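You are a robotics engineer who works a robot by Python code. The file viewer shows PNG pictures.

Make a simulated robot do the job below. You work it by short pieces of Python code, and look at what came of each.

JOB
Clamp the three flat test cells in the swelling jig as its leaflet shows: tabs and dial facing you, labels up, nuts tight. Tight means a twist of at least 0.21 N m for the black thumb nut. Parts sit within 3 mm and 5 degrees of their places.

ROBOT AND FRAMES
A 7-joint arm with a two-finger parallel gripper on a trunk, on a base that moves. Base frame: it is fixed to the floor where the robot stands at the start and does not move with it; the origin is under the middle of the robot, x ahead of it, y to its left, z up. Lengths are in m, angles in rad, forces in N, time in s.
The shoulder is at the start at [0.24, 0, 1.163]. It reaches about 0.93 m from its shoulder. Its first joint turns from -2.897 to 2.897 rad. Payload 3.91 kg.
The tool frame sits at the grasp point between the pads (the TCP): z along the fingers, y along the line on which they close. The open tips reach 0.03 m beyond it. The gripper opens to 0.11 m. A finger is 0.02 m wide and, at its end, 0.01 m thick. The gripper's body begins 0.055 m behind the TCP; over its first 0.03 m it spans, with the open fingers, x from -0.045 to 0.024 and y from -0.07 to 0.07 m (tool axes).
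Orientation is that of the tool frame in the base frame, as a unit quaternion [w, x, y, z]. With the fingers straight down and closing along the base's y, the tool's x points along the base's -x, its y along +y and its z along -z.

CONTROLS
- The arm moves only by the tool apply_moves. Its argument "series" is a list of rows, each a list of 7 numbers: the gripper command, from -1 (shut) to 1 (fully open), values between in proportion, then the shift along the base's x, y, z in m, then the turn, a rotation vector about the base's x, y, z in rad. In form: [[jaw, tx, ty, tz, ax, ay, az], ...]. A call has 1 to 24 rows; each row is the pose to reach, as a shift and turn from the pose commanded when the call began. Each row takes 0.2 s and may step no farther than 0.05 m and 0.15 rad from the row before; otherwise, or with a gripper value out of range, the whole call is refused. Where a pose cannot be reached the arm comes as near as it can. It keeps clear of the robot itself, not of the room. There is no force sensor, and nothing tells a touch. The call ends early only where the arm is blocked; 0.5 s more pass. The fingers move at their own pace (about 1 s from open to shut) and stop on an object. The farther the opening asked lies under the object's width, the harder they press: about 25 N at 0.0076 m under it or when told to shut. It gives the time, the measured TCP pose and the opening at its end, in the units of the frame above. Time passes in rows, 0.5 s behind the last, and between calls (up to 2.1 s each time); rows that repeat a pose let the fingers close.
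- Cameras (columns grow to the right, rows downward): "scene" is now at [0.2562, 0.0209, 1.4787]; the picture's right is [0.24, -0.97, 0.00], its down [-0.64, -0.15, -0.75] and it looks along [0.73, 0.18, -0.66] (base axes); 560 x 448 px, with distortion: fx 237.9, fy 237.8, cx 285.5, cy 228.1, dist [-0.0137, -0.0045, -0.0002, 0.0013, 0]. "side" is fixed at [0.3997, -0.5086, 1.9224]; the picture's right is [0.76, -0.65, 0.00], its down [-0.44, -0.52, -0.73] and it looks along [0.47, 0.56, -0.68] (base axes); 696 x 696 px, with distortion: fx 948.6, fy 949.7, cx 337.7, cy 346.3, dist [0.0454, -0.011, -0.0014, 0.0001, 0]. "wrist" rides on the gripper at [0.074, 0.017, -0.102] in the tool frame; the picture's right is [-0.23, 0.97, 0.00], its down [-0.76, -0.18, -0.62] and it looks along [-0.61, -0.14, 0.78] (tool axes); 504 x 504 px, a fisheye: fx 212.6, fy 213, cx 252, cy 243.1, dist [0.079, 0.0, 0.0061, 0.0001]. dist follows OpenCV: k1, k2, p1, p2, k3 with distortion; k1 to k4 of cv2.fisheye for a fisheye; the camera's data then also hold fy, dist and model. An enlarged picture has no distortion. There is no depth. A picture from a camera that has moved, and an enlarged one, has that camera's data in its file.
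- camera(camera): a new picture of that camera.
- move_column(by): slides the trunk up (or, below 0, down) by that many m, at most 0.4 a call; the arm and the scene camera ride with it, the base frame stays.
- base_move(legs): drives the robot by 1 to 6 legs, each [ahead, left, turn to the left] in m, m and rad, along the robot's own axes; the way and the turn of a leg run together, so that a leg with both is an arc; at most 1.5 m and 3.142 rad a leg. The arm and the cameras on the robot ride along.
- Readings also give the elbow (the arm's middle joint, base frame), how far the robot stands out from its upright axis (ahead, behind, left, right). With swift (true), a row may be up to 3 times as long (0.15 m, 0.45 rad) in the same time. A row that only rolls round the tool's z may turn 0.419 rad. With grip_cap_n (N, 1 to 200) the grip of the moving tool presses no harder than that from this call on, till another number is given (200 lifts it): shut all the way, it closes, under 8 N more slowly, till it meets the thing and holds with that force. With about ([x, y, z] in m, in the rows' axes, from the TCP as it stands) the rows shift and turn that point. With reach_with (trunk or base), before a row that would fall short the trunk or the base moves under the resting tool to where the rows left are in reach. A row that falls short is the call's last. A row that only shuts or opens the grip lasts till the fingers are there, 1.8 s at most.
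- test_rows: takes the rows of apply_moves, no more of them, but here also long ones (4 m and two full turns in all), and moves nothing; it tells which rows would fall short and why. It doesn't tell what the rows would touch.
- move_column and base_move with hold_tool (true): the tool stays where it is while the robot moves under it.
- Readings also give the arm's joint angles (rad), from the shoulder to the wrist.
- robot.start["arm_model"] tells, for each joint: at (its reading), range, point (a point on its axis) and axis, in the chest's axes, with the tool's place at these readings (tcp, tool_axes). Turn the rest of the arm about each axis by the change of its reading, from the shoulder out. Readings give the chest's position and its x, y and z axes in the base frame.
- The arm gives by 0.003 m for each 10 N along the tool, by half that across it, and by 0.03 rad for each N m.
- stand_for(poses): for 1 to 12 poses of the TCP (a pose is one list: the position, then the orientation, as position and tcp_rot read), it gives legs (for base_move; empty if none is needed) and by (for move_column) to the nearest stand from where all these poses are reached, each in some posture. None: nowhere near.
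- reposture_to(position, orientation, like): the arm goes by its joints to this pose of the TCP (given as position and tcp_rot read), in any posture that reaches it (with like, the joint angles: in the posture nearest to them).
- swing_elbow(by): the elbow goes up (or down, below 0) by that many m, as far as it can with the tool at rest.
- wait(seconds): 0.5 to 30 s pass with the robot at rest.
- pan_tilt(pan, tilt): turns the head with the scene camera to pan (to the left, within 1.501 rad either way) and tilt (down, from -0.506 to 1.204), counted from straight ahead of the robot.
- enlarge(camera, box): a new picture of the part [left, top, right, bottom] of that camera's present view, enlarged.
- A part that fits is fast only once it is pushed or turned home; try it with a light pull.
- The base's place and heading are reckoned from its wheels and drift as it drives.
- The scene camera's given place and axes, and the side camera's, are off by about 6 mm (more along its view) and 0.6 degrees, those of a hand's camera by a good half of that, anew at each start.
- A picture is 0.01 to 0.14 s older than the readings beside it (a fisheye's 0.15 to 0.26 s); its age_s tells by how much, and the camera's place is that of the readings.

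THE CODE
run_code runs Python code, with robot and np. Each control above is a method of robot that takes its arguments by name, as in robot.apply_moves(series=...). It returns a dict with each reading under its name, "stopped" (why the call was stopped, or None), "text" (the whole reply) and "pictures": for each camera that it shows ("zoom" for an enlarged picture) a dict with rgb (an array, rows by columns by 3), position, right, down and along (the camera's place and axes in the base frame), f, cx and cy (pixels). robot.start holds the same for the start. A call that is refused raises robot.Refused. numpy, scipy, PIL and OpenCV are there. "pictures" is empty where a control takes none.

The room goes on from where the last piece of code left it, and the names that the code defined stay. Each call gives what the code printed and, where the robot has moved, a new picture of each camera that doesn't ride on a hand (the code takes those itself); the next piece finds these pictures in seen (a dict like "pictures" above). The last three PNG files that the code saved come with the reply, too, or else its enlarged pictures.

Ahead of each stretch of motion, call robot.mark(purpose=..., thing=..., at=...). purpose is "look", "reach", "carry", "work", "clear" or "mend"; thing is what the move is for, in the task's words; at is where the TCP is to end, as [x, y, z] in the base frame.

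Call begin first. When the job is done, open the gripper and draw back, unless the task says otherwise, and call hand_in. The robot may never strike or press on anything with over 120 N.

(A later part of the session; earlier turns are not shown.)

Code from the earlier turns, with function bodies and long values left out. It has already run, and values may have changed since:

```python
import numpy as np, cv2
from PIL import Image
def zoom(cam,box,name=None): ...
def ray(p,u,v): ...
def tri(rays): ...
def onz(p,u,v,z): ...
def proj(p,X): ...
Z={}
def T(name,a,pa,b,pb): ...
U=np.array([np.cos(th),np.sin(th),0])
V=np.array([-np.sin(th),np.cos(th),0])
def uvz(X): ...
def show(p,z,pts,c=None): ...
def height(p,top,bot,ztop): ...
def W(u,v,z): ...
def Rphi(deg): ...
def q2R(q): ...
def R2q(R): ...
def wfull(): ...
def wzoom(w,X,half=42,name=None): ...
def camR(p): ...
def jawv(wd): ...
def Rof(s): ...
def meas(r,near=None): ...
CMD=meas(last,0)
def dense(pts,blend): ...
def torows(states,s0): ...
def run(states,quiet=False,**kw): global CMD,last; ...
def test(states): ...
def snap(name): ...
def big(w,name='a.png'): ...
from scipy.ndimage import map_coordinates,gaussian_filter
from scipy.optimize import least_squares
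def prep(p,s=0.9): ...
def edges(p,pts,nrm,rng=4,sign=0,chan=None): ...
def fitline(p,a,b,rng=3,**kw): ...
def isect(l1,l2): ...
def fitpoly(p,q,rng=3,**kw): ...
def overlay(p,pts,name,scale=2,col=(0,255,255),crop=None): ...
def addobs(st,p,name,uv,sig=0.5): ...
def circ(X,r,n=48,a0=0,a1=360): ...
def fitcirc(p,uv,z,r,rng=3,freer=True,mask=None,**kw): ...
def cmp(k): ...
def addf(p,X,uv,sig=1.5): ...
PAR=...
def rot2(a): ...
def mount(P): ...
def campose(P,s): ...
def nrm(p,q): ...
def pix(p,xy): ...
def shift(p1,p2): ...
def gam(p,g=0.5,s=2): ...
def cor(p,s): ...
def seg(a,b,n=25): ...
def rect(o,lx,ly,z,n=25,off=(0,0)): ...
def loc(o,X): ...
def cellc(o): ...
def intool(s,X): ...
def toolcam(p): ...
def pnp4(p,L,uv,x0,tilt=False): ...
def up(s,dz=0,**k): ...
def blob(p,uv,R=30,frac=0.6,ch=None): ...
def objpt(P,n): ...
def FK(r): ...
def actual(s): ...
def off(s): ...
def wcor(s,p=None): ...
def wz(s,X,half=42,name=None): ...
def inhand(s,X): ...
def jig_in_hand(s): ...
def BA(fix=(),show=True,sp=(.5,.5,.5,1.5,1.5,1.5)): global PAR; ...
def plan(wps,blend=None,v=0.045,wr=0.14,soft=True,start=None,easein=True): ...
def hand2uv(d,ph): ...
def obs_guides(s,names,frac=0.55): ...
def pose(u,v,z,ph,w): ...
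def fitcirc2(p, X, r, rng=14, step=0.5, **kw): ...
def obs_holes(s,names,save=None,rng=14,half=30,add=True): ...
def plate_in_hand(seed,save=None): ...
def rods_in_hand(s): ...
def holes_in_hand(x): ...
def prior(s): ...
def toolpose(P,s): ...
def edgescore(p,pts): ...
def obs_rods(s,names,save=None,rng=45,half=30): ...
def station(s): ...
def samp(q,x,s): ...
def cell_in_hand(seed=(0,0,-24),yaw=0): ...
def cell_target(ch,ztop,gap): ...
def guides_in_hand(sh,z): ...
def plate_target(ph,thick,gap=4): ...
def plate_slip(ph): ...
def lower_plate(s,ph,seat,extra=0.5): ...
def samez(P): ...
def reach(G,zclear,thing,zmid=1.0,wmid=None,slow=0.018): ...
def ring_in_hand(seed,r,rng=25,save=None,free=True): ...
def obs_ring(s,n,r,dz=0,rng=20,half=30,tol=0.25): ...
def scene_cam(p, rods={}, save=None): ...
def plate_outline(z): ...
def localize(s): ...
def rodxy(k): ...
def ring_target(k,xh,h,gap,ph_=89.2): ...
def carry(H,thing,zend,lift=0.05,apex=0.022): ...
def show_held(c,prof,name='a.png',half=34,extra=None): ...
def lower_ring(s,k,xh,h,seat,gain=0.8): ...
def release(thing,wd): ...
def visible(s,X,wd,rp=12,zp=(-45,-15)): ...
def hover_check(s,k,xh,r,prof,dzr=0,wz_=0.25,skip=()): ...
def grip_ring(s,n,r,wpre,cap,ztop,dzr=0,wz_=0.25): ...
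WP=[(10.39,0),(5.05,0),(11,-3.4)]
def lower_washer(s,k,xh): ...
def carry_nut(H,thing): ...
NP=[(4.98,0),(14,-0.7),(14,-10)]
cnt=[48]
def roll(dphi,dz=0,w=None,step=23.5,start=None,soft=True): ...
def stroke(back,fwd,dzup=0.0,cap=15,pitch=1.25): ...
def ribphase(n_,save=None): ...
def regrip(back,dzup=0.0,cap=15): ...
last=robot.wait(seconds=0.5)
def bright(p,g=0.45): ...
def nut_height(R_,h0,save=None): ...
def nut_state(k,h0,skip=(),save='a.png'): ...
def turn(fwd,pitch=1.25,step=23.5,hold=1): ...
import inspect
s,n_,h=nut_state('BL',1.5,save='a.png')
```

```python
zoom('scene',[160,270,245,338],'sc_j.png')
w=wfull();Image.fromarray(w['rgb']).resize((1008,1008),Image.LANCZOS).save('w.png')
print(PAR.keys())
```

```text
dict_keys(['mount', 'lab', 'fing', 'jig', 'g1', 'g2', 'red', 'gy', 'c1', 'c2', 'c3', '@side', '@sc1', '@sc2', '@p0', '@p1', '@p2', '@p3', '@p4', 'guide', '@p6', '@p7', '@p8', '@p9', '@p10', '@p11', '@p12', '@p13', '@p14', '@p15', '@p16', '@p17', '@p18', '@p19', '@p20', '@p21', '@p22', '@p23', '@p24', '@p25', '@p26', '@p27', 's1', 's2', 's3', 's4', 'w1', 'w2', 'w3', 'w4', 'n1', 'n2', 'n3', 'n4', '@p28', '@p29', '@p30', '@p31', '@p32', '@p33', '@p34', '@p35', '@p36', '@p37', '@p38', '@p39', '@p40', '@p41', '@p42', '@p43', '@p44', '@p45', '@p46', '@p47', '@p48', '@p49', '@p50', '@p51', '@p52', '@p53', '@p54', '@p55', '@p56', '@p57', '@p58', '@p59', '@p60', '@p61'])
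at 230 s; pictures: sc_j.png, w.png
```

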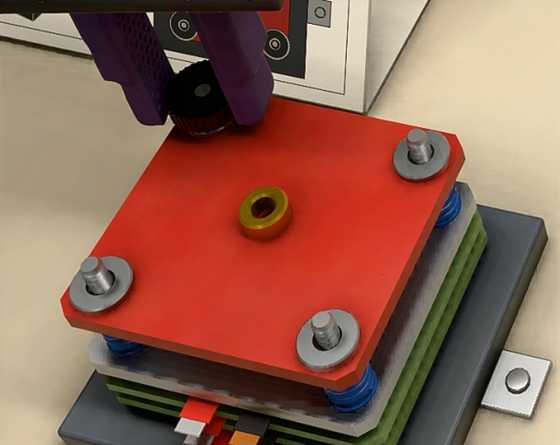

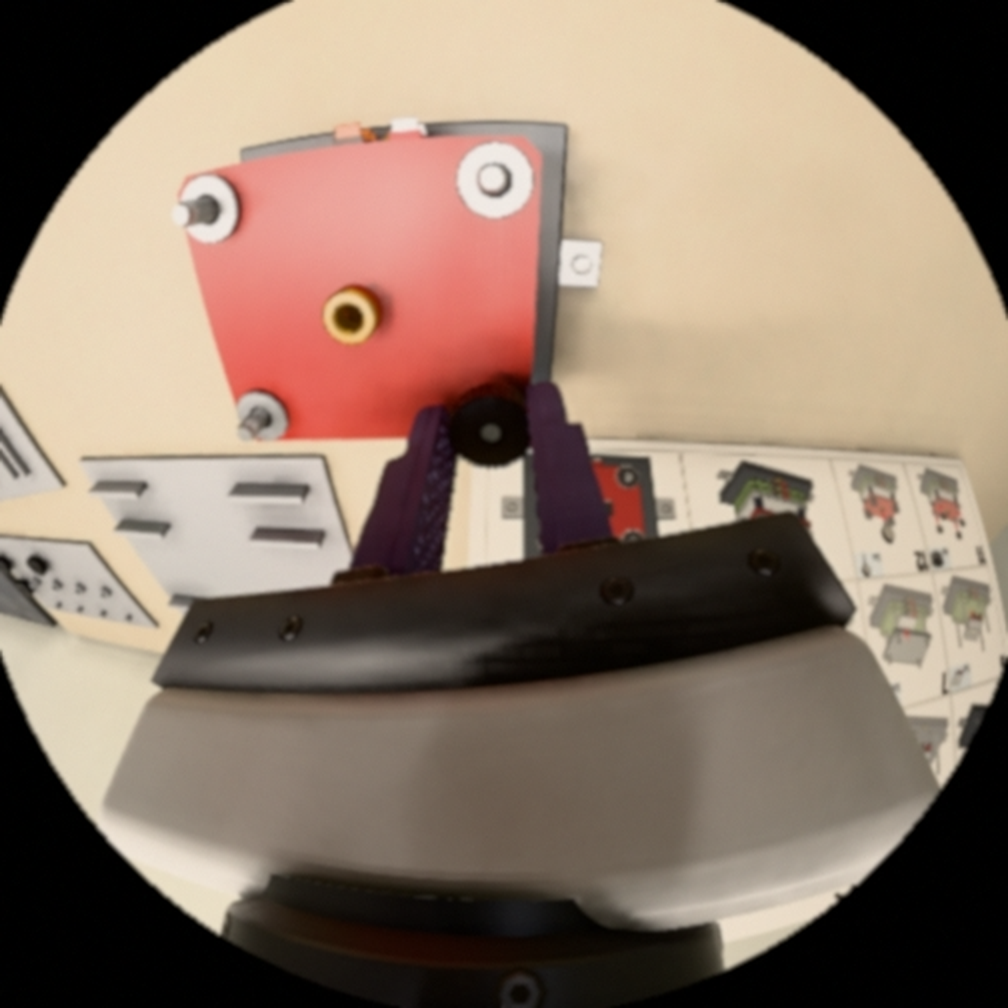

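```python
p=zoom('scene',[178,273,208,297],None)
im=p['rgb'].astype(float)/255
Image.fromarray((np.clip(im**0.5*1.1,0,1)*255).astype(np.uint8)).resize((1120,896),Image.BICUBIC).save('a.png')
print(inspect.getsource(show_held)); print(NP)
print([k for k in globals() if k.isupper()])
```

```text
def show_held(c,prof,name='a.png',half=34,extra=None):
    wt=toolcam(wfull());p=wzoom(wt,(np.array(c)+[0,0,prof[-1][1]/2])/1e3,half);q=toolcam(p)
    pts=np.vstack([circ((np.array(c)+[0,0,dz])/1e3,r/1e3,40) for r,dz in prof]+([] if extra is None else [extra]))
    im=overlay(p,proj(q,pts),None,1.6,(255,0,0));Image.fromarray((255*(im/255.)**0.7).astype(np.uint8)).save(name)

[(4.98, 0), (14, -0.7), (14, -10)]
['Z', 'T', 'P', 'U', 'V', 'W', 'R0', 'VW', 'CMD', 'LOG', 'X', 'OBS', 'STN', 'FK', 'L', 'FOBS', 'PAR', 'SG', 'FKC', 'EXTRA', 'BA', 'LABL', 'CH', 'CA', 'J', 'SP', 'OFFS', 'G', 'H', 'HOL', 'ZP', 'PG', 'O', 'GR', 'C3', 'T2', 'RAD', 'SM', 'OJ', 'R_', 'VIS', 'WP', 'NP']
at 230 s; pictures: a.png
```

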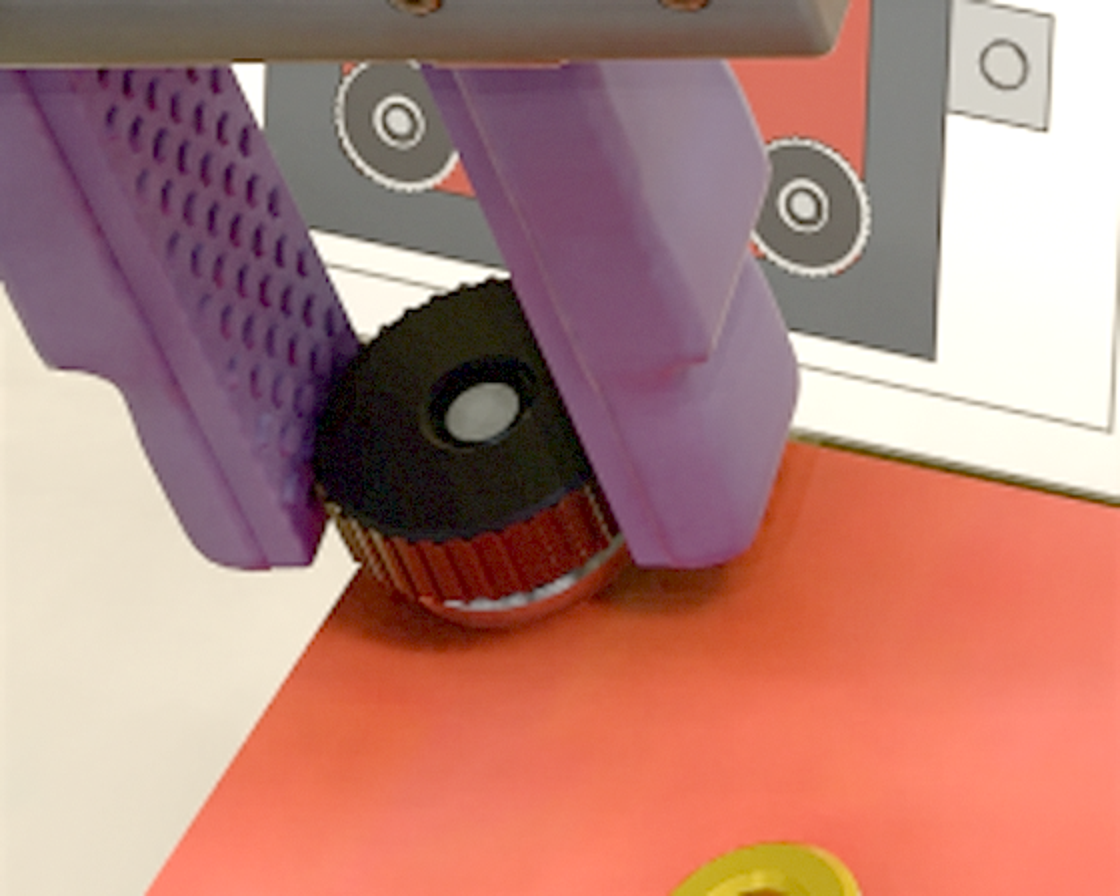

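```python
robot.mark(purpose='work',thing='first thumb nut',at=W(*CMD[:3]).tolist())
regrip(324,0.0)
s,n_,h=nut_state('BL',1.3,save=None)
print(ribphase(n_)[:2])
turn(90,step=18,hold=1)
s,n_,h=nut_state('BL',1.1,save='a.png')
print(ribphase(n_)[:2])
```

```text
regrip width 0.0262 q7 -2.848
rodFL [-8.8  5.4] 3.0 0.14 43.3 True
rodFR [-8.6  4.4] 2.99 0.13 11.2 True
rodBR [-8.8  7.2] 2.98 0.09 15.8 True
loc p62 [-0.12  0.76 -0.84  0.17  0.39  1.77] res 0.3 off [-0.86  1.01 -1.77] [ 0.11  0.09 -0.19]
rod fit r 3.09 shift [-0.03 -0.05  0.  ] nut top over rod top 1.35 score 15.0 10.7
nut in hand [  0.52  -0.04 -19.65] width 0.0262 age 0.178
(3.567346359484699, 109.44356935627403)
t 237.5 meas [  0.9239   0.2392   1.0072 247.2198   0.0501  -0.1031   0.0261] 
  err mm [0.3 0.5 0.2] deg [ 0.22  0.05 -0.1 ] q [-1.808, 1.758, 1.592, 1.93, 1.401, 1.484, -1.297]
rod fit r 3.16 shift [ 1.1  -0.25 -0.  ] nut top over rod top 1.1 score 20.4 14.3
nut in hand [  1.22  -0.27 -21.03] width 0.0261 age 0.173
(2.7686480443858805, 54.731590306665325)
at 238 s; pictures: scene, side, a.png
```

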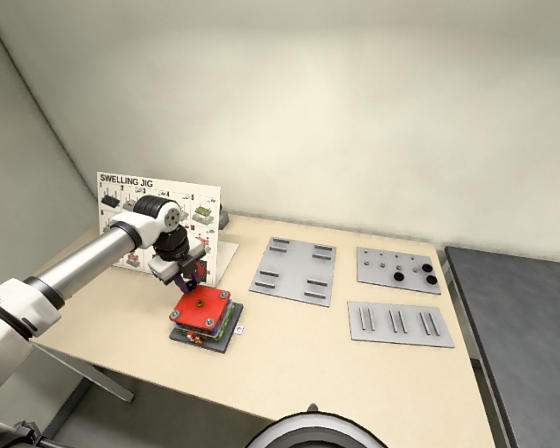

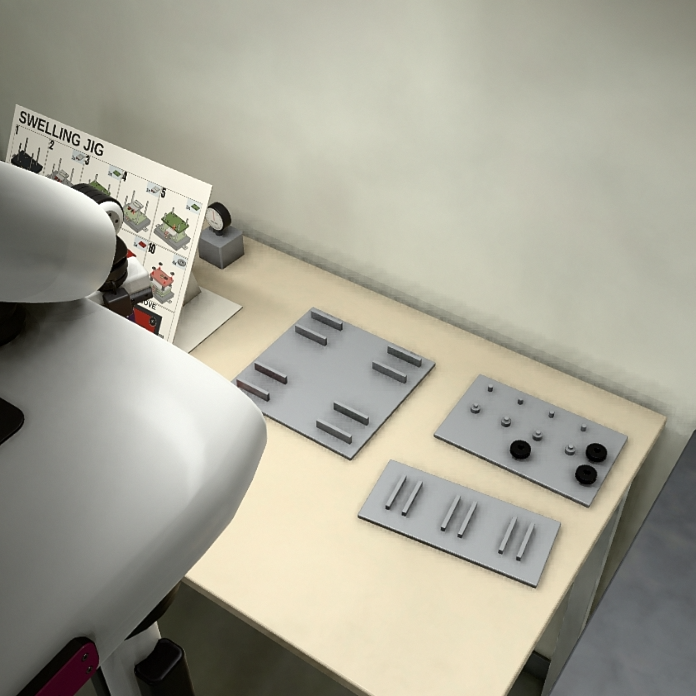

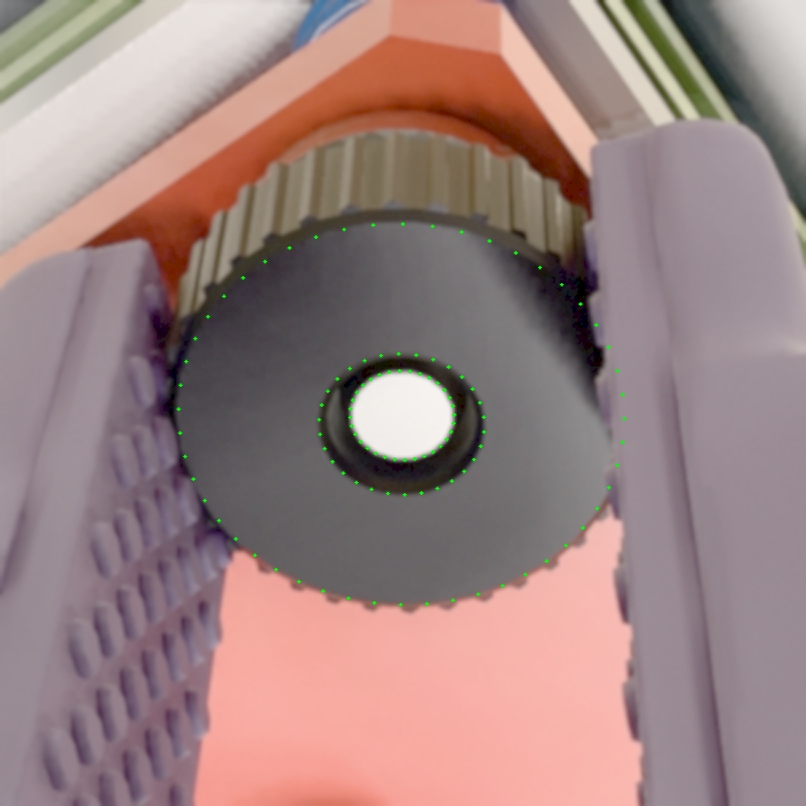

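```python
turn(35,step=12,hold=2)
s,n_,h=nut_state('BL',1.0,save='a.png')
print(ribphase(n_)[:2])
```

```text
t 239.0 meas [  0.9241   0.2391   1.0071 211.885   -0.0806  -0.2433   0.0261] 
  err mm [0.4 0.3 0.2] deg [-0.11 -0.08 -0.24] q [-1.812, 1.73, 1.573, 1.934, 1.422, 1.508, -0.689]
rodBR [ 1.7 14.5] 3.0 0.13 14.3 True
loc p64 [ 0.41  0.4  -1.26  0.36  0.03  4.48] res 0.1 off [-0.49  1.16 -1.49] [ 0.23 -0.04 -0.26]
rod fit r 3.13 shift [ 0.4  -0.36 -0.  ] nut top over rod top 0.85 score 21.1 14.1
nut in hand [  0.48  -0.04 -20.  ] width 0.0261 age 0.169
(2.407822543050683, 45.100589962432295)
at 239 s; pictures: scene, side, a.png
```

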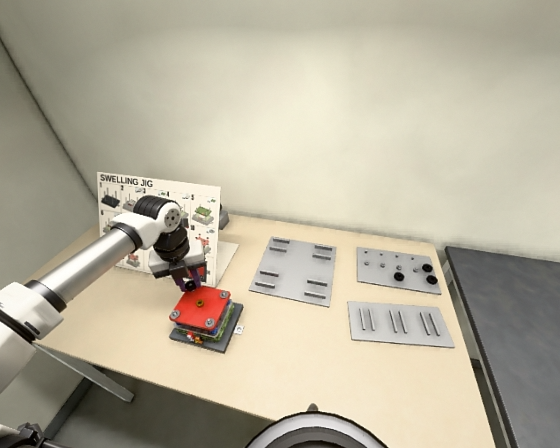

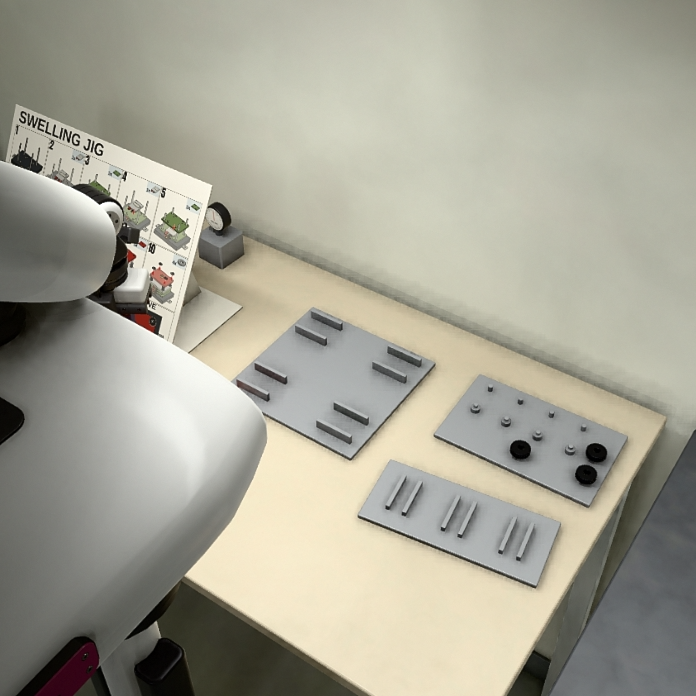

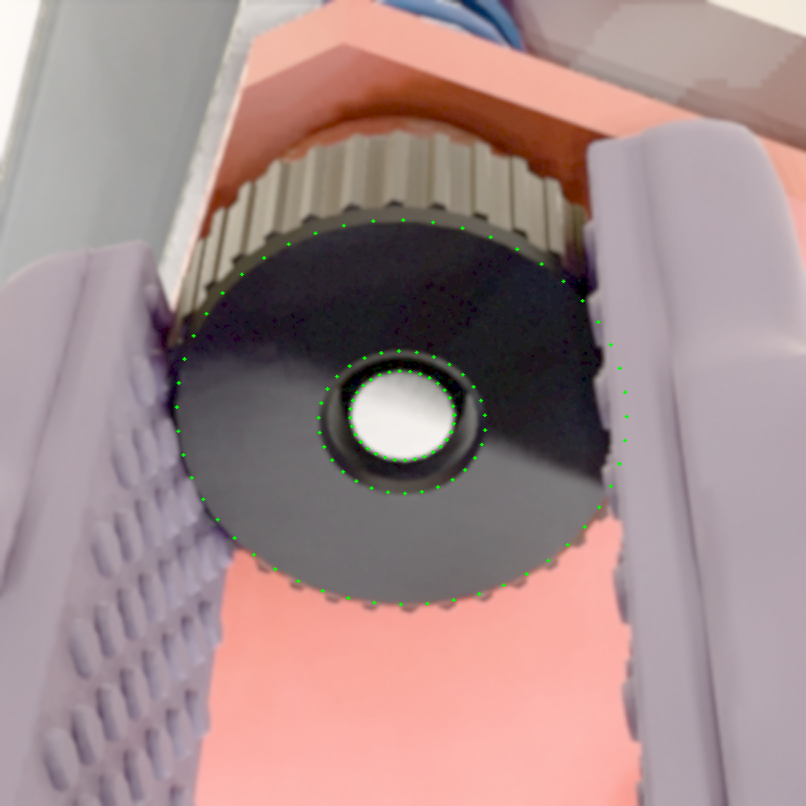

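```python
turn(95,step=20,hold=1)
s,n_,h=nut_state('BL',0.7,save='a.png')
print(ribphase(n_)[:2])
```

```text
t 240.7 meas [  0.9239   0.2387   1.0069 117.2101   0.       0.       0.0258] 
  err mm [ 0.2 -0.1  0.3] deg [0.21 0.   0.  ] q [-1.806, 1.663, 1.52, 1.93, 1.466, 1.585, 0.956]
rodFL [1.7 4.1] 2.98 0.1 10.2 True
rodFR [ 4.2 -1.6] 3.0 0.14 13.1 True
rodBR [-1.6 -3.6] 3.01 0.19 43.7 True
loc p65 [-0.24 -0.02 -0.87  0.03 -0.14 -1.06] res 0.1 off [-0.28  0.72 -1.56] [ 0.11 -0.04 -0.05]
rod fit r 3.08 shift [-0.07 -0.    0.  ] nut top over rod top 0.55 score 14.3 9.8
nut in hand [  0.06  -0.03 -19.9 ] width 0.0258 age 0.164
(0.64692422640682, 78.81406603868317)
at 241 s; pictures: scene, side, a.png
```

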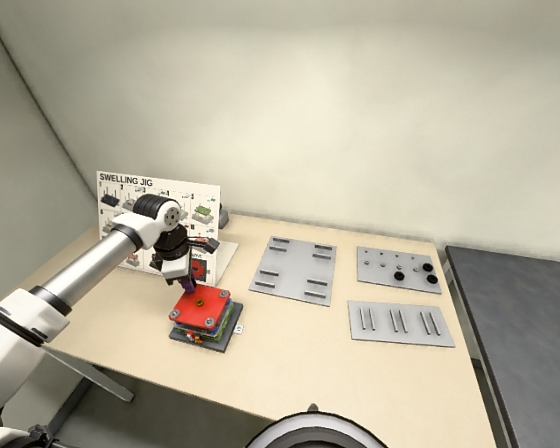

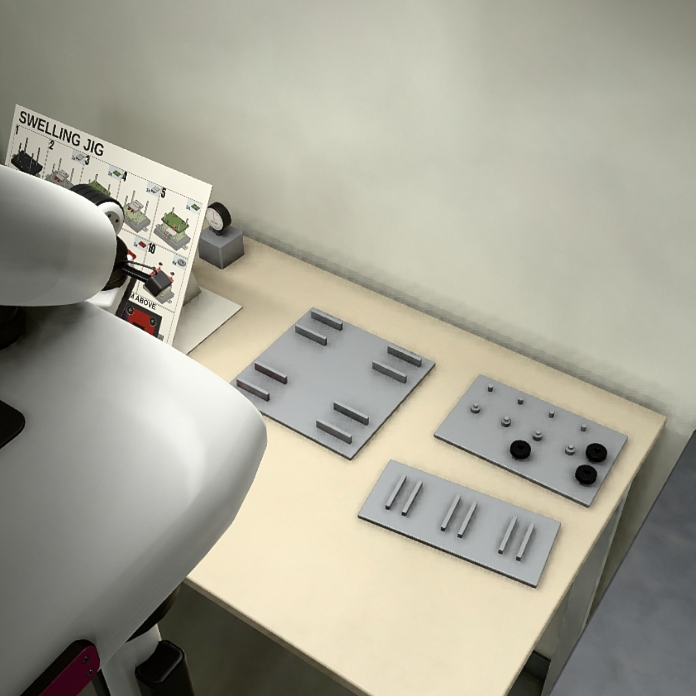

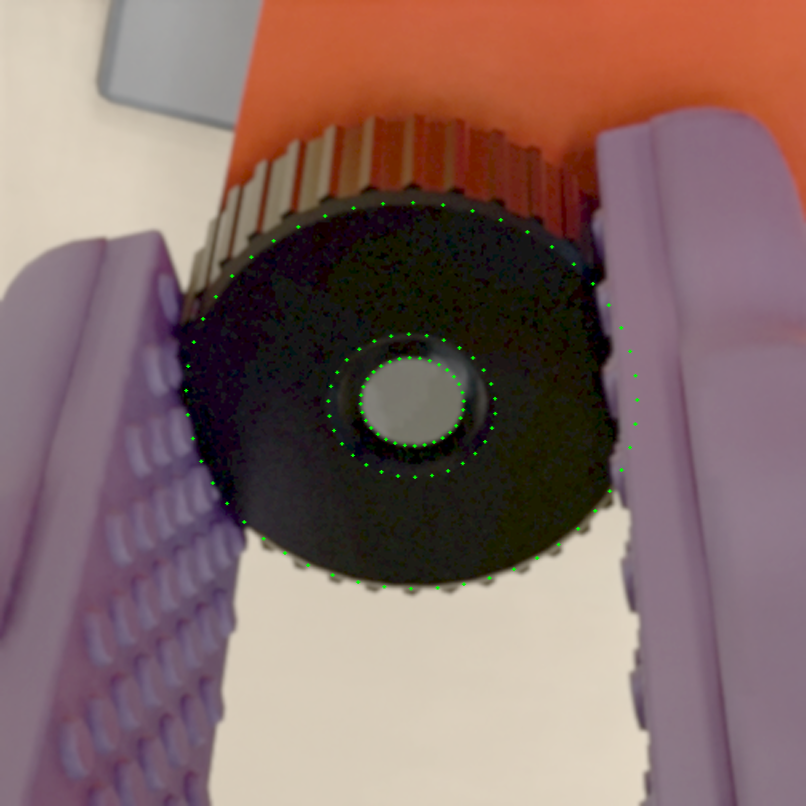

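```python
a=np.array(Image.open('sc_j.png'))
p=zoom('scene',[160,270,245,338],'sc_j2.png')
b=p['rgb']
Image.fromarray(np.hstack([a,b])).resize((1680,669),Image.BICUBIC).save('b.png')
print(WP)
for k in ['FL','FR','BR']:
    X=objpt(PAR,'rod'+k)+[0,0,-0.0128]
    pz=wz('p65',X,22);q=cor(pz,'p65')
    c,rr,e,pts=fitcirc2(q,X,0.012,20)
    print(k,np.round(uvz(onz(q,*c,X[2]))*1e3-uvz(X)*1e3,2),rr,e)
print(Z.keys())
```

```text
[(10.39, 0), (5.05, 0), (11, -3.4)]
FL [ 2.11 -1.01  0.  ] 0.01194637101552669 0.0
FR [0.74 1.49 0.  ] 0.011939556772966814 0.0
BR [ 1.45 -0.01  0.  ] 0.01203804037454956 0.0
dict_keys(['sc_jig', 'sc_pl', 'sc_tr', 'sd_jig', 'sd_pl', 'sd_cell', 'sd_tr', 'sd_leaf', 'sc_leaf', 'sd_dial', 'sd_c1', 'sd_c23', 'sd_t1', 'sd_red', 'sd_g1', 'sd_j6', 'sd_gy', 'sd_g2', 'sd_t2', 'sc2_jig', 'sc2_pl', 'sc2_cell', 'sc2_tr', 'sc_cell1', 'sc_stack', 'sc_w'])
at 241 s; pictures: sc_j2.png, b.png
```

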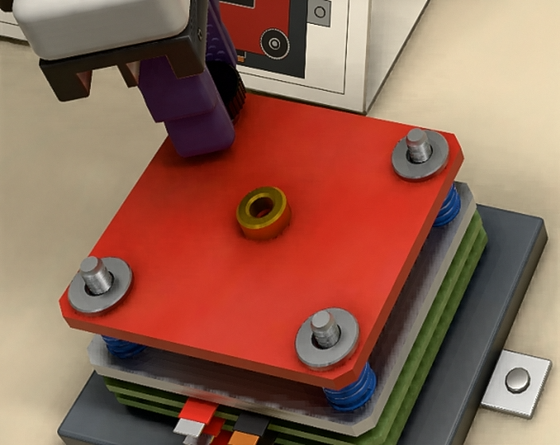

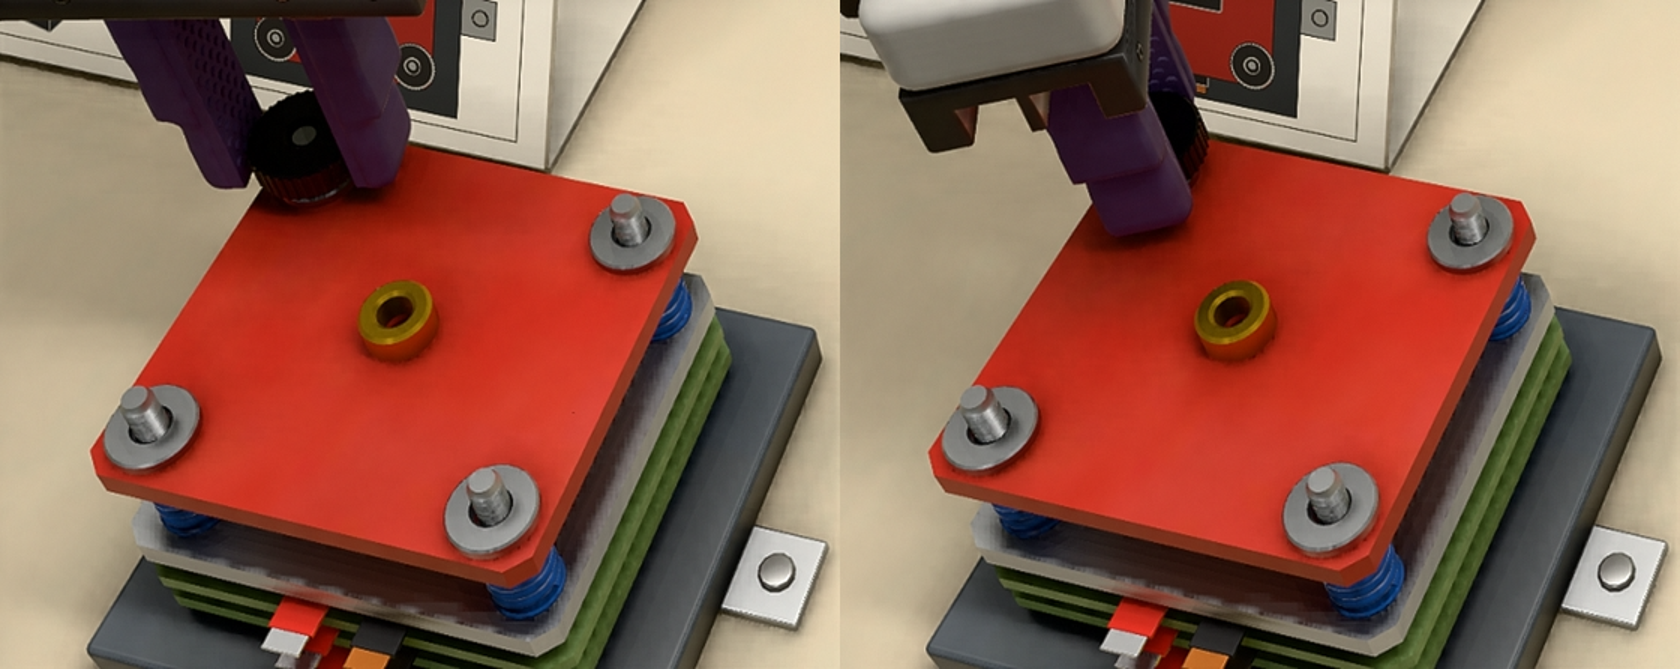

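```python
def shift(a,b,box):
    x0,y0,x1,y1=box
    A=cv2.GaussianBlur(a.astype(np.float32),(0,0),0.8);B=cv2.GaussianBlur(b.astype(np.float32),(0,0),0.8)
    yy,xx=np.mgrid[y0:y1,x0:x1]
    def f(d):
        return np.concatenate([(map_coordinates(B[...,c],[yy+d[1],xx+d[0]],order=1)*d[2]-A[y0:y1,x0:x1,c]).ravel() for c in range(3)])
    s=least_squares(f,[0,0,1],loss='soft_l1',f_scale=5,diff_step=None,x_scale=[1,1,.05]);return np.round(s.x[:2],2)
bx={'clamp':[485,352,545,415],'base':[490,208,548,260],'rodFR':[312,310,336,332],'rodFL':[80,255,106,280],'rodBR':[405,128,430,150],'boss':[236,186,294,240],'cornFR':[300,372,375,396],'cornFL':[58,290,85,335],'cornBR':[445,130,468,170],'wFR':[335,308,362,372],'wFL':[110,255,136,305],'wBR':[390,140,410,185],'greyFR':[330,415,385,440],'back':[285,92,350,120]}
for k,v in bx.items(): print(k,shift(a,b,v))
q=scene_cam(p);X=objpt(PAR,'rodFR');print('px per mm z,u,v',proj(q,X+[0,0,.001])-proj(q,X),proj(q,X+U*.001)-proj(q,X),proj(q,X+V*.001)-proj(q,X))
```

```text
clamp [-0.13 -0.22]
base [0. 0.]
rodFR [0. 0.]
rodFL [0. 0.]
rodBR [0. 0.]
boss [-1.7  -0.04]
cornFR [0. 0.]
cornFL [-1.26  0.9 ]
cornBR [0. 0.]
wFR [ 0. -0.]
wFL [-0.78  0.64]
wBR [0. 0.]
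greyFR [-0.88 -0.05]
back [-0.   -0.28]
px per mm z,u,v [[-0.6457 -1.4612]] [[ 1.3341 -2.6843]] [[-2.6756 -0.5952]]
at 241 s; pictures: none, as the robot has not moved
```

```python
def shift(a,b,box,R=4):
    x0,y0,x1,y1=box
    A=cv2.GaussianBlur(a.astype(np.float32),(0,0),0.8);B=cv2.GaussianBlur(b.astype(np.float32),(0,0),0.8)
    yy,xx=np.mgrid[y0:y1,x0:x1];A=A[y0:y1,x0:x1];A=A-A.mean((0,1))
    def f(d):
        S=np.stack([map_coordinates(B[...,c],[yy+d[1],xx+d[0]],order=1) for c in range(3)],-1);S=S-S.mean((0,1));return -(S*A).sum()/np.sqrt((S*S).sum()*(A*A).sum())
    d=np.zeros(2)
    for st in (1,0.3,0.1,0.04):
        C=[d+np.array([i,j])*st for i in range(-3,4) for j in range(-3,4)];d=C[int(np.argmin([f(c) for c in C]))]
    return np.round(d,2)
for k,v in bx.items(): print(k,shift(a,b,v))
```

```text
clamp [-0.14 -0.26]
base [-0.2  -0.36]
rodFR [-0.44 -0.46]
rodFL [-0.44 -0.2 ]
rodBR [-0.26 -0.34]
boss [-1.84  0.1 ]
cornFR [-1.84 -0.86]
cornFL [-1.34  0.86]
cornBR [-1.36 -0.5 ]
wFR [-0.8  -1.26]
wFL [-0.84  0.76]
wBR [-1.36 -0.4 ]
greyFR [-1.08 -0.06]
back [-0.32 -0.34]
at 241 s; pictures: none, as the robot has not moved
```

```python
w=wfull();Image.fromarray(w['rgb']).resize((1008,1008),Image.LANCZOS).save('w.png')
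Image.fromarray(Z['sd_leaf']['rgb']).resize((1392,1392),Image.BICUBIC).save('a.png')
Image.fromarray(Z['sc_leaf']['rgb']).resize((1400,1120),Image.BICUBIC).save('b.png')
import os;print(os.listdir('.'))
```

```text
['now.json', '.link', 'leaf_side.png', '.new', 'a.png', 'leaf_scene.png', '.mark', 'sc_j.png', 'c.png', 'w.png', 'sc_j2.png', '.shown', 'printed.txt', 'pics', 'b.png']
at 241 s; pictures: w.png, a.png, b.png
```

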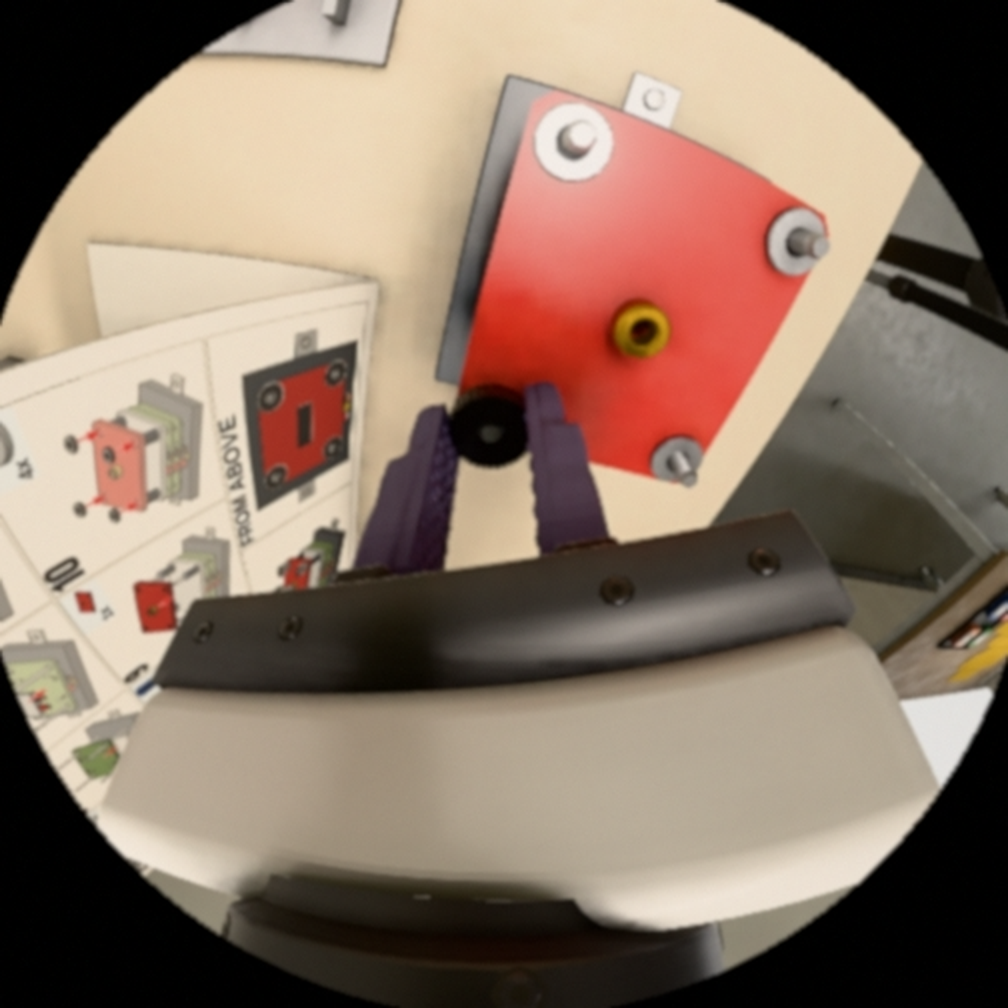

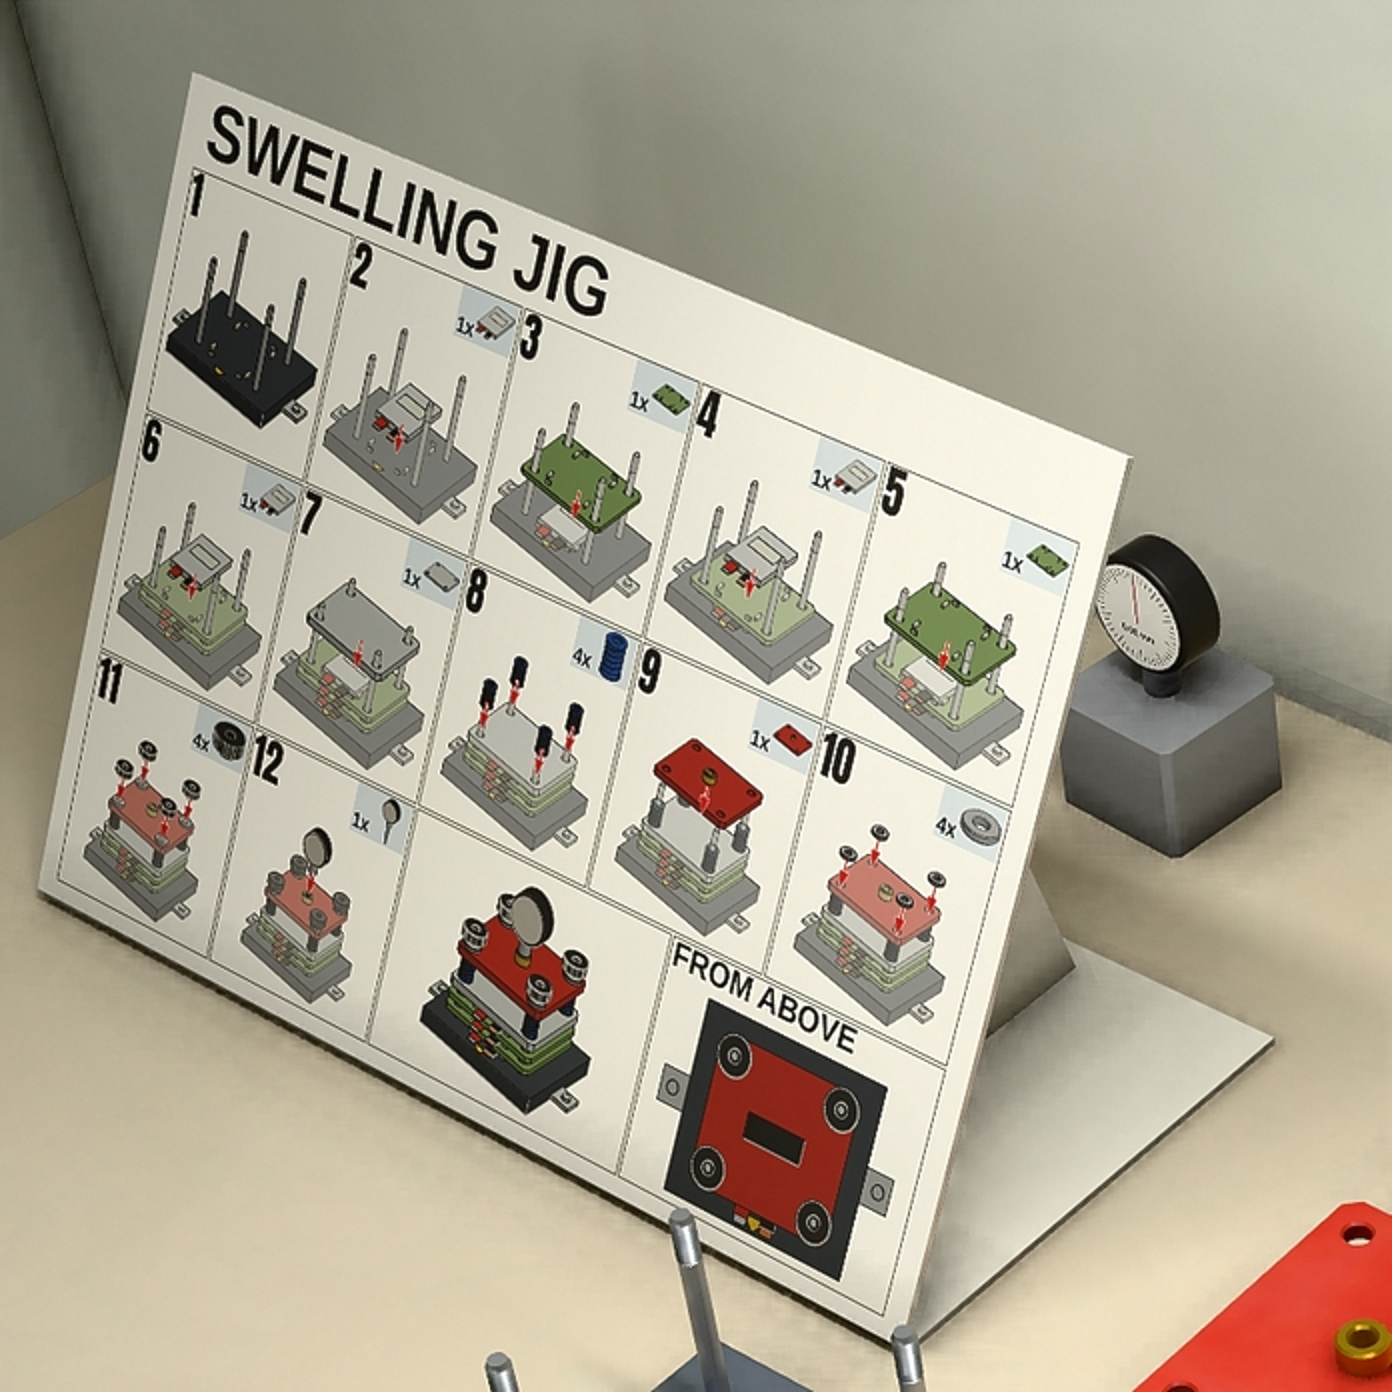

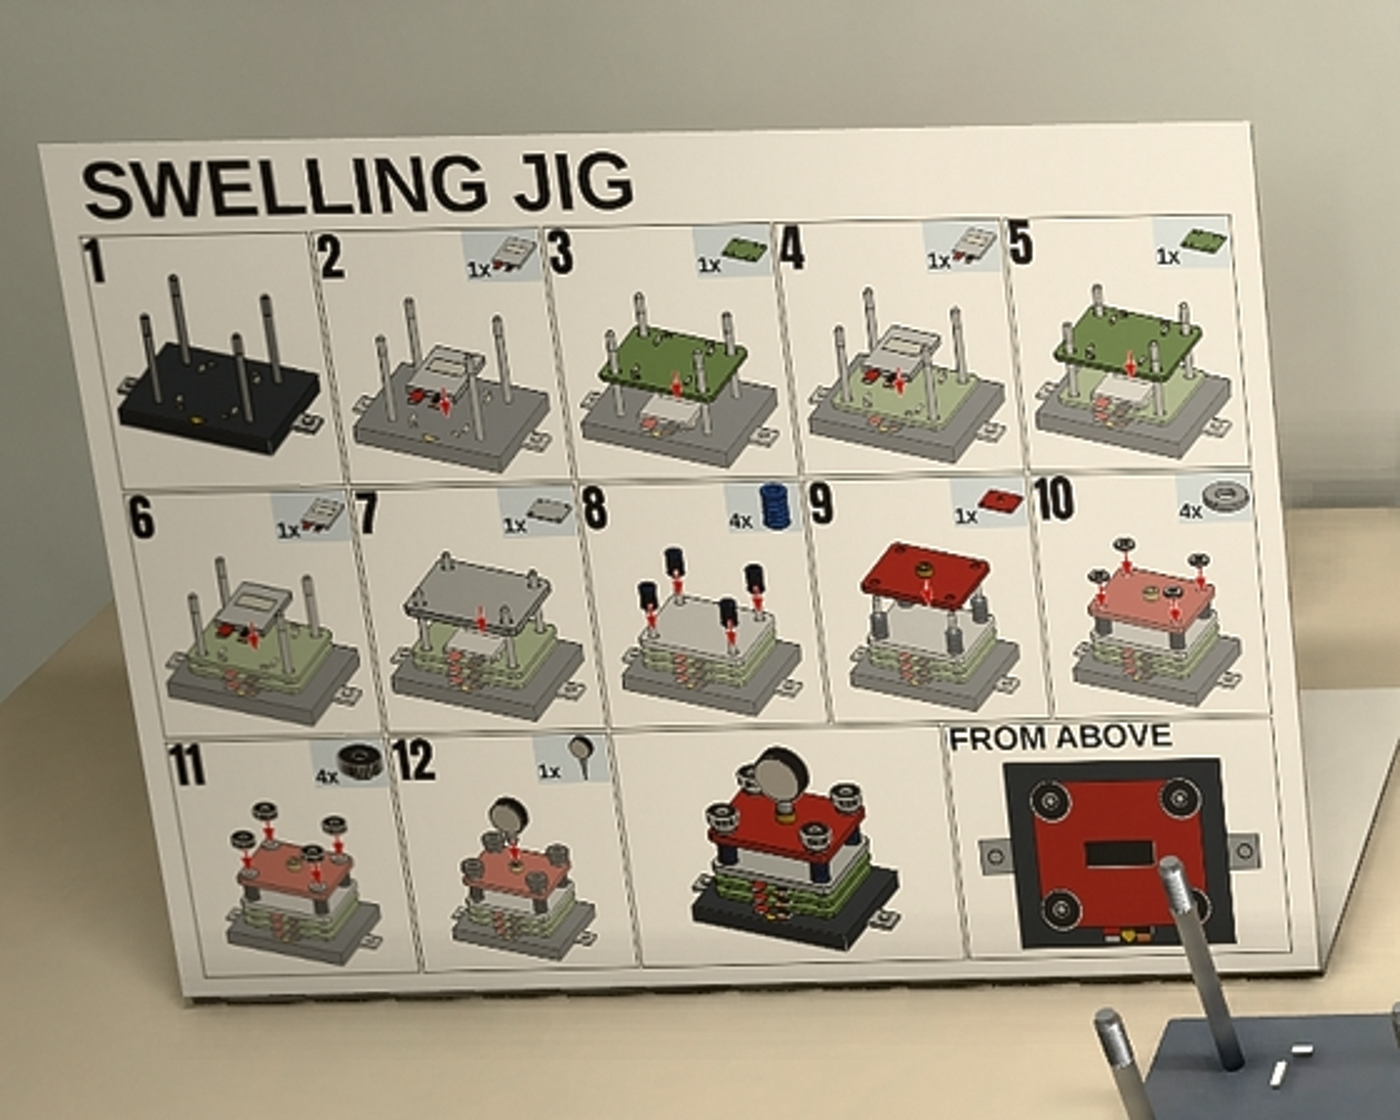

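```python
p0=Z['sc_w'];print(p0['f'],p0['cx'],p0['cy'],p0['position'],p['f'],p['position'],p0['along'],p['along'])
q0=scene_cam(p0,['FL','FR','BR']);q1=scene_cam(p,['FL','FR','BR'])
# warp p0 to p (same centre)
def K(q): return np.array([[q['f'],0,q['cx']],[0,q['f'],q['cy']],[0,0,1]])
def Rc(q): return np.array([q['right'],q['down'],q['along']])
Hh=K(p)@Rc(p)@Rc(p0).T@np.linalg.inv(K(p0))
a0=cv2.warpPerspective(p0['rgb'],Hh,(560,445),flags=cv2.INTER_CUBIC)[:b.shape[0],:b.shape[1]]
Image.fromarray(np.hstack([a0,b])).resize((1680,669),Image.BICUBIC).save('b.png')
bx.update({'greyBR':[468,180,490,215],'greenR':[440,270,470,310],'greenFL':[95,375,130,405],'tab':[172,398,220,435],'greyFL':[85,338,108,372]})
for k,v in bx.items(): print(k,shift(a0,b,v),shift(a0,a,v))
print(PAR['guide'],PAR['jig'])
```

```text
1534.1 819.7 -270.7 [0.6223 0.0867 1.4858] 1534.1 [0.6226 0.0868 1.4827] [ 0.664   0.3571 -0.6569] [ 0.6639  0.3571 -0.6571]
scene fit [ 0.6574  0.0615 -0.0237] 0.22700653435947515
scene fit [0.6451 0.0465 0.0518] 0.8998206314505524
clamp [-1.16 -3.  ] [-0.94 -2.76]
base [-4.32 -4.32] [-4.32 -4.32]
rodFR [-2.14 -3.76] [-1.84 -3.16]
rodFL [-3.16 -4.1 ] [-2.56 -3.84]
rodBR [-2.   -3.46] [-1.7 -3.1]
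boss [-4.32 -2.6 ] [-3.26 -2.7 ]
cornFR [-4.32 -4.32] [-3.1  -3.54]
cornFL [-4.32 -1.14] [-3.66 -2.3 ]
cornBR [-3.96 -4.  ] [-2.6  -3.46]
wFR [-3.34 -4.32] [-2.54 -3.66]
wFL [-3.36 -1.34] [-2.74 -2.2 ]
wBR [-4.   -3.56] [-2.54 -3.18]
greyFR [-3.74 -2.66] [-2.66 -2.6 ]
back [-1.82 -2.94] [ 1.84 -2.  ]
greyBR [-3.16 -4.1 ] [-2.26 -3.46]
greenR [-2.56 -3.02] [-2.   -3.26]
greenFL [-2.32 -0.34] [-2.68 -1.66]
tab [-3.44 -1.5 ] [-2.7 -2.1]
greyFL [-3.8 -0.7] [-2.8  -1.76]
[42.2445 21.5497 30.2131 27.3008 86.6413] [884.7052 195.1912 984.5877  -0.8504]
at 241 s; pictures: b.png
```

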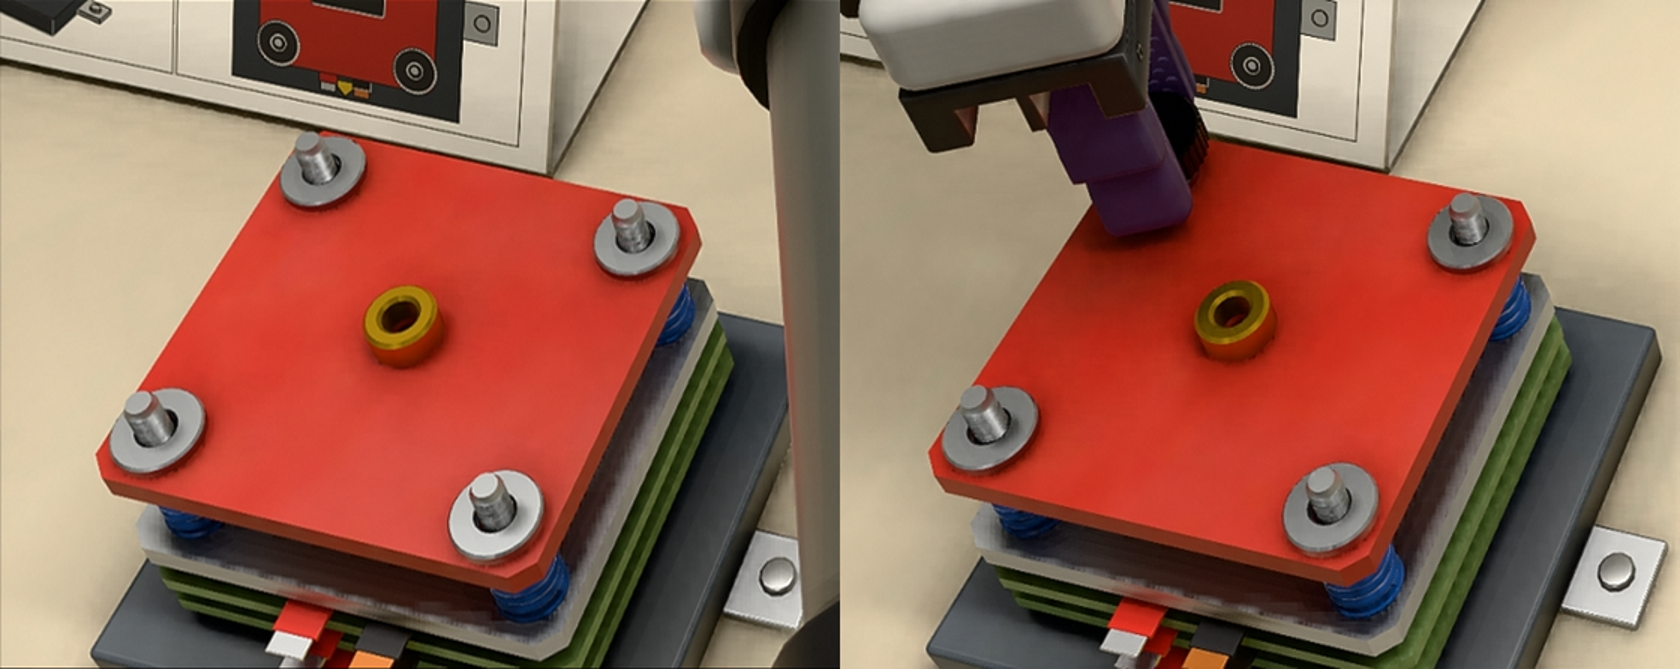

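```python
release('first thumb nut',0.040)
x,y,z=PAR['n2'][:3];print(PAR['n2'])
G=pose(x,y,z+21,215,0.044)
reach(G,1.045,'second thumb nut')
def newst():
    cnt[0]+=1;s='p%d'%cnt[0];station(s);return s
s=newst()
im=obs_ring(s,'n2',5.0,0,tol=0.3);Image.fromarray(im).save('a.png')
localize(s);print(inhand(s,objpt(PAR,'n2')))
```

```text
[1137.7619 -312.0632  901.2937]
rows 19
t 246.1 meas [  1.1383  -0.3135   0.9231 214.9107  -0.113   -0.0194   0.0436] 
  err mm [ 0.5 -0.9 -0.3] deg [-0.09 -0.11 -0.02] q [-0.368, 1.696, 1.815, 1.513, 1.426, 1.335, -1.735]
n2 [-0.7  -0.03  0.  ] 4.95 0.08 True
loc p66 [ 0.4   0.04 -0.49  0.01 -0.05 -0.  ] res 0.1 off [-0.53  0.42 -1.43] [-0.1  -0.12  0.05]
[ -0.5818   0.1271 -20.6707]
at 246 s; pictures: scene, side, a.png
```

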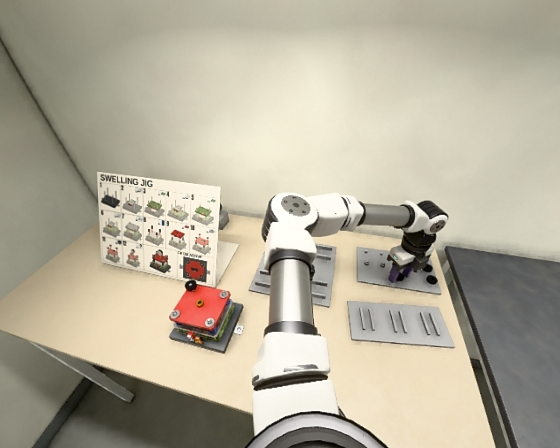

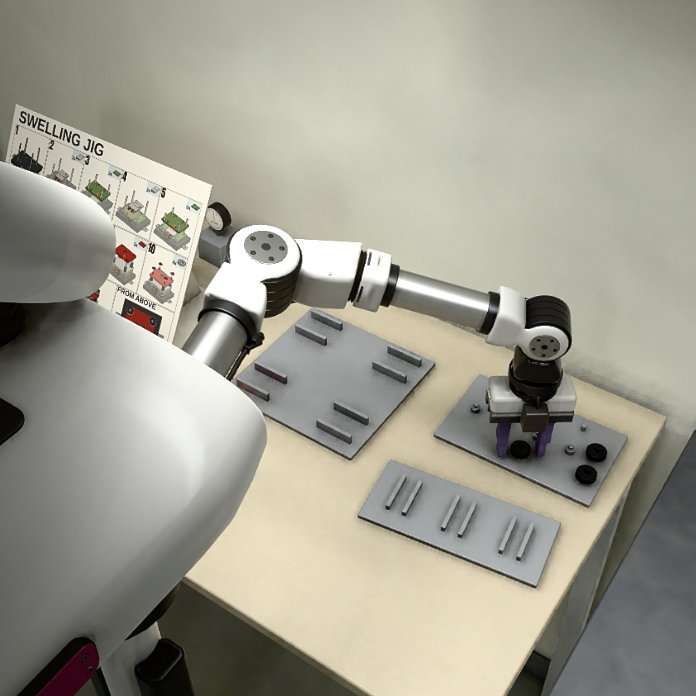

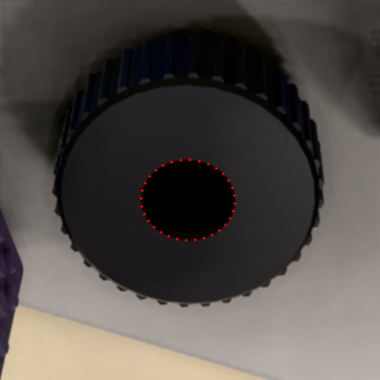

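```python
p=zoom('scene',[160,270,245,338],None);Z['sc_n1']=p;b=p['rgb']
Image.fromarray(np.hstack([Z['sc_w']['rgb'],b])).resize((1680,669),Image.BICUBIC).save('b.png')
def cmpstack(p,ref='sc_w',keys=None):
    a0=Z[ref]['rgb'];b=p['rgb']
    d0=shift(a0,b,bx['clamp']);d0=np.round(shift2(a0,b,bx['clamp'],np.zeros(2),8),2);print('clamp',d0)
    for k,v in bx.items():
        if k in('clamp','base','back') or (keys and k not in keys): continue
        print(k,np.round(shift2(a0,b,v,d0,5)-d0,1),end='; ')
    print()
def shift2(a,b,box,d,R):
    x0,y0,x1,y1=box
    A=cv2.GaussianBlur(a.astype(np.float32),(0,0),0.8);B=cv2.GaussianBlur(b.astype(np.float32),(0,0),0.8)
    yy,xx=np.mgrid[y0:y1,x0:x1];A=A[y0:y1,x0:x1];A=A-A.mean((0,1))
    def f(d):
        S=np.stack([map_coordinates(B[...,c],[yy+d[1],xx+d[0]],order=1,mode='nearest') for c in range(3)],-1);S=S-S.mean((0,1));return -(S*A).sum()/np.sqrt((S*S).sum()*(A*A).sum())
    for st,n in ((1,R),(0.3,3),(0.1,2)):
        C=[d+np.array([i,j])*st for i in range(-n,n+1) for j in range(-n,n+1)];d=C[int(np.argmin([f(c) for c in C]))]
    return d
cmpstack(p)
robot.mark(purpose='reach',thing='second thumb nut',at=W(*CMD[:3]).tolist())
nh=grip_ring(s,'n2',4.98,0.038,15,-20.6,wz_=0.2);print(nh,last['gripper_width'])
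```

```text
clamp [-0.2 -0.2]
rodFR [-0.5 -0.5]; rodFL [-0.4  0.2]; rodBR [-0.5  0.2]; boss [-3.3  0.4]; cornFR [-3.4 -1.4]; cornFL [-2.1  2.2]; cornBR [-2.8 -0.5]; wFR [-1.9 -1.9]; wFL [-1.7  2.1]; wBR [-2.6 -0.4]; greyFR [-1.7  0.2]; greyBR [-1.5 -0.3]; greenR [ 0.8 -3.6]; greenFL [-1.2  2.4]; tab [-1.   1.6]; greyFL [-1.2  2.9]; 
t 247.3 meas [  1.1383  -0.3119   0.9237 214.9107  -0.113   -0.0194   0.0269] 
  err mm [0.1 0.6 0.3] deg [-0.09 -0.11 -0.02] q [-0.367, 1.696, 1.815, 1.51, 1.426, 1.335, -1.731]
ring: at seed z [  1.15  -0.06 -20.67] r 4.97 by size [  1.35  -0.12 -21.01] fit 0.09
[  1.1879  -0.0758 -20.7394] 0.0269
at 247 s; pictures: scene, side, b.png
```

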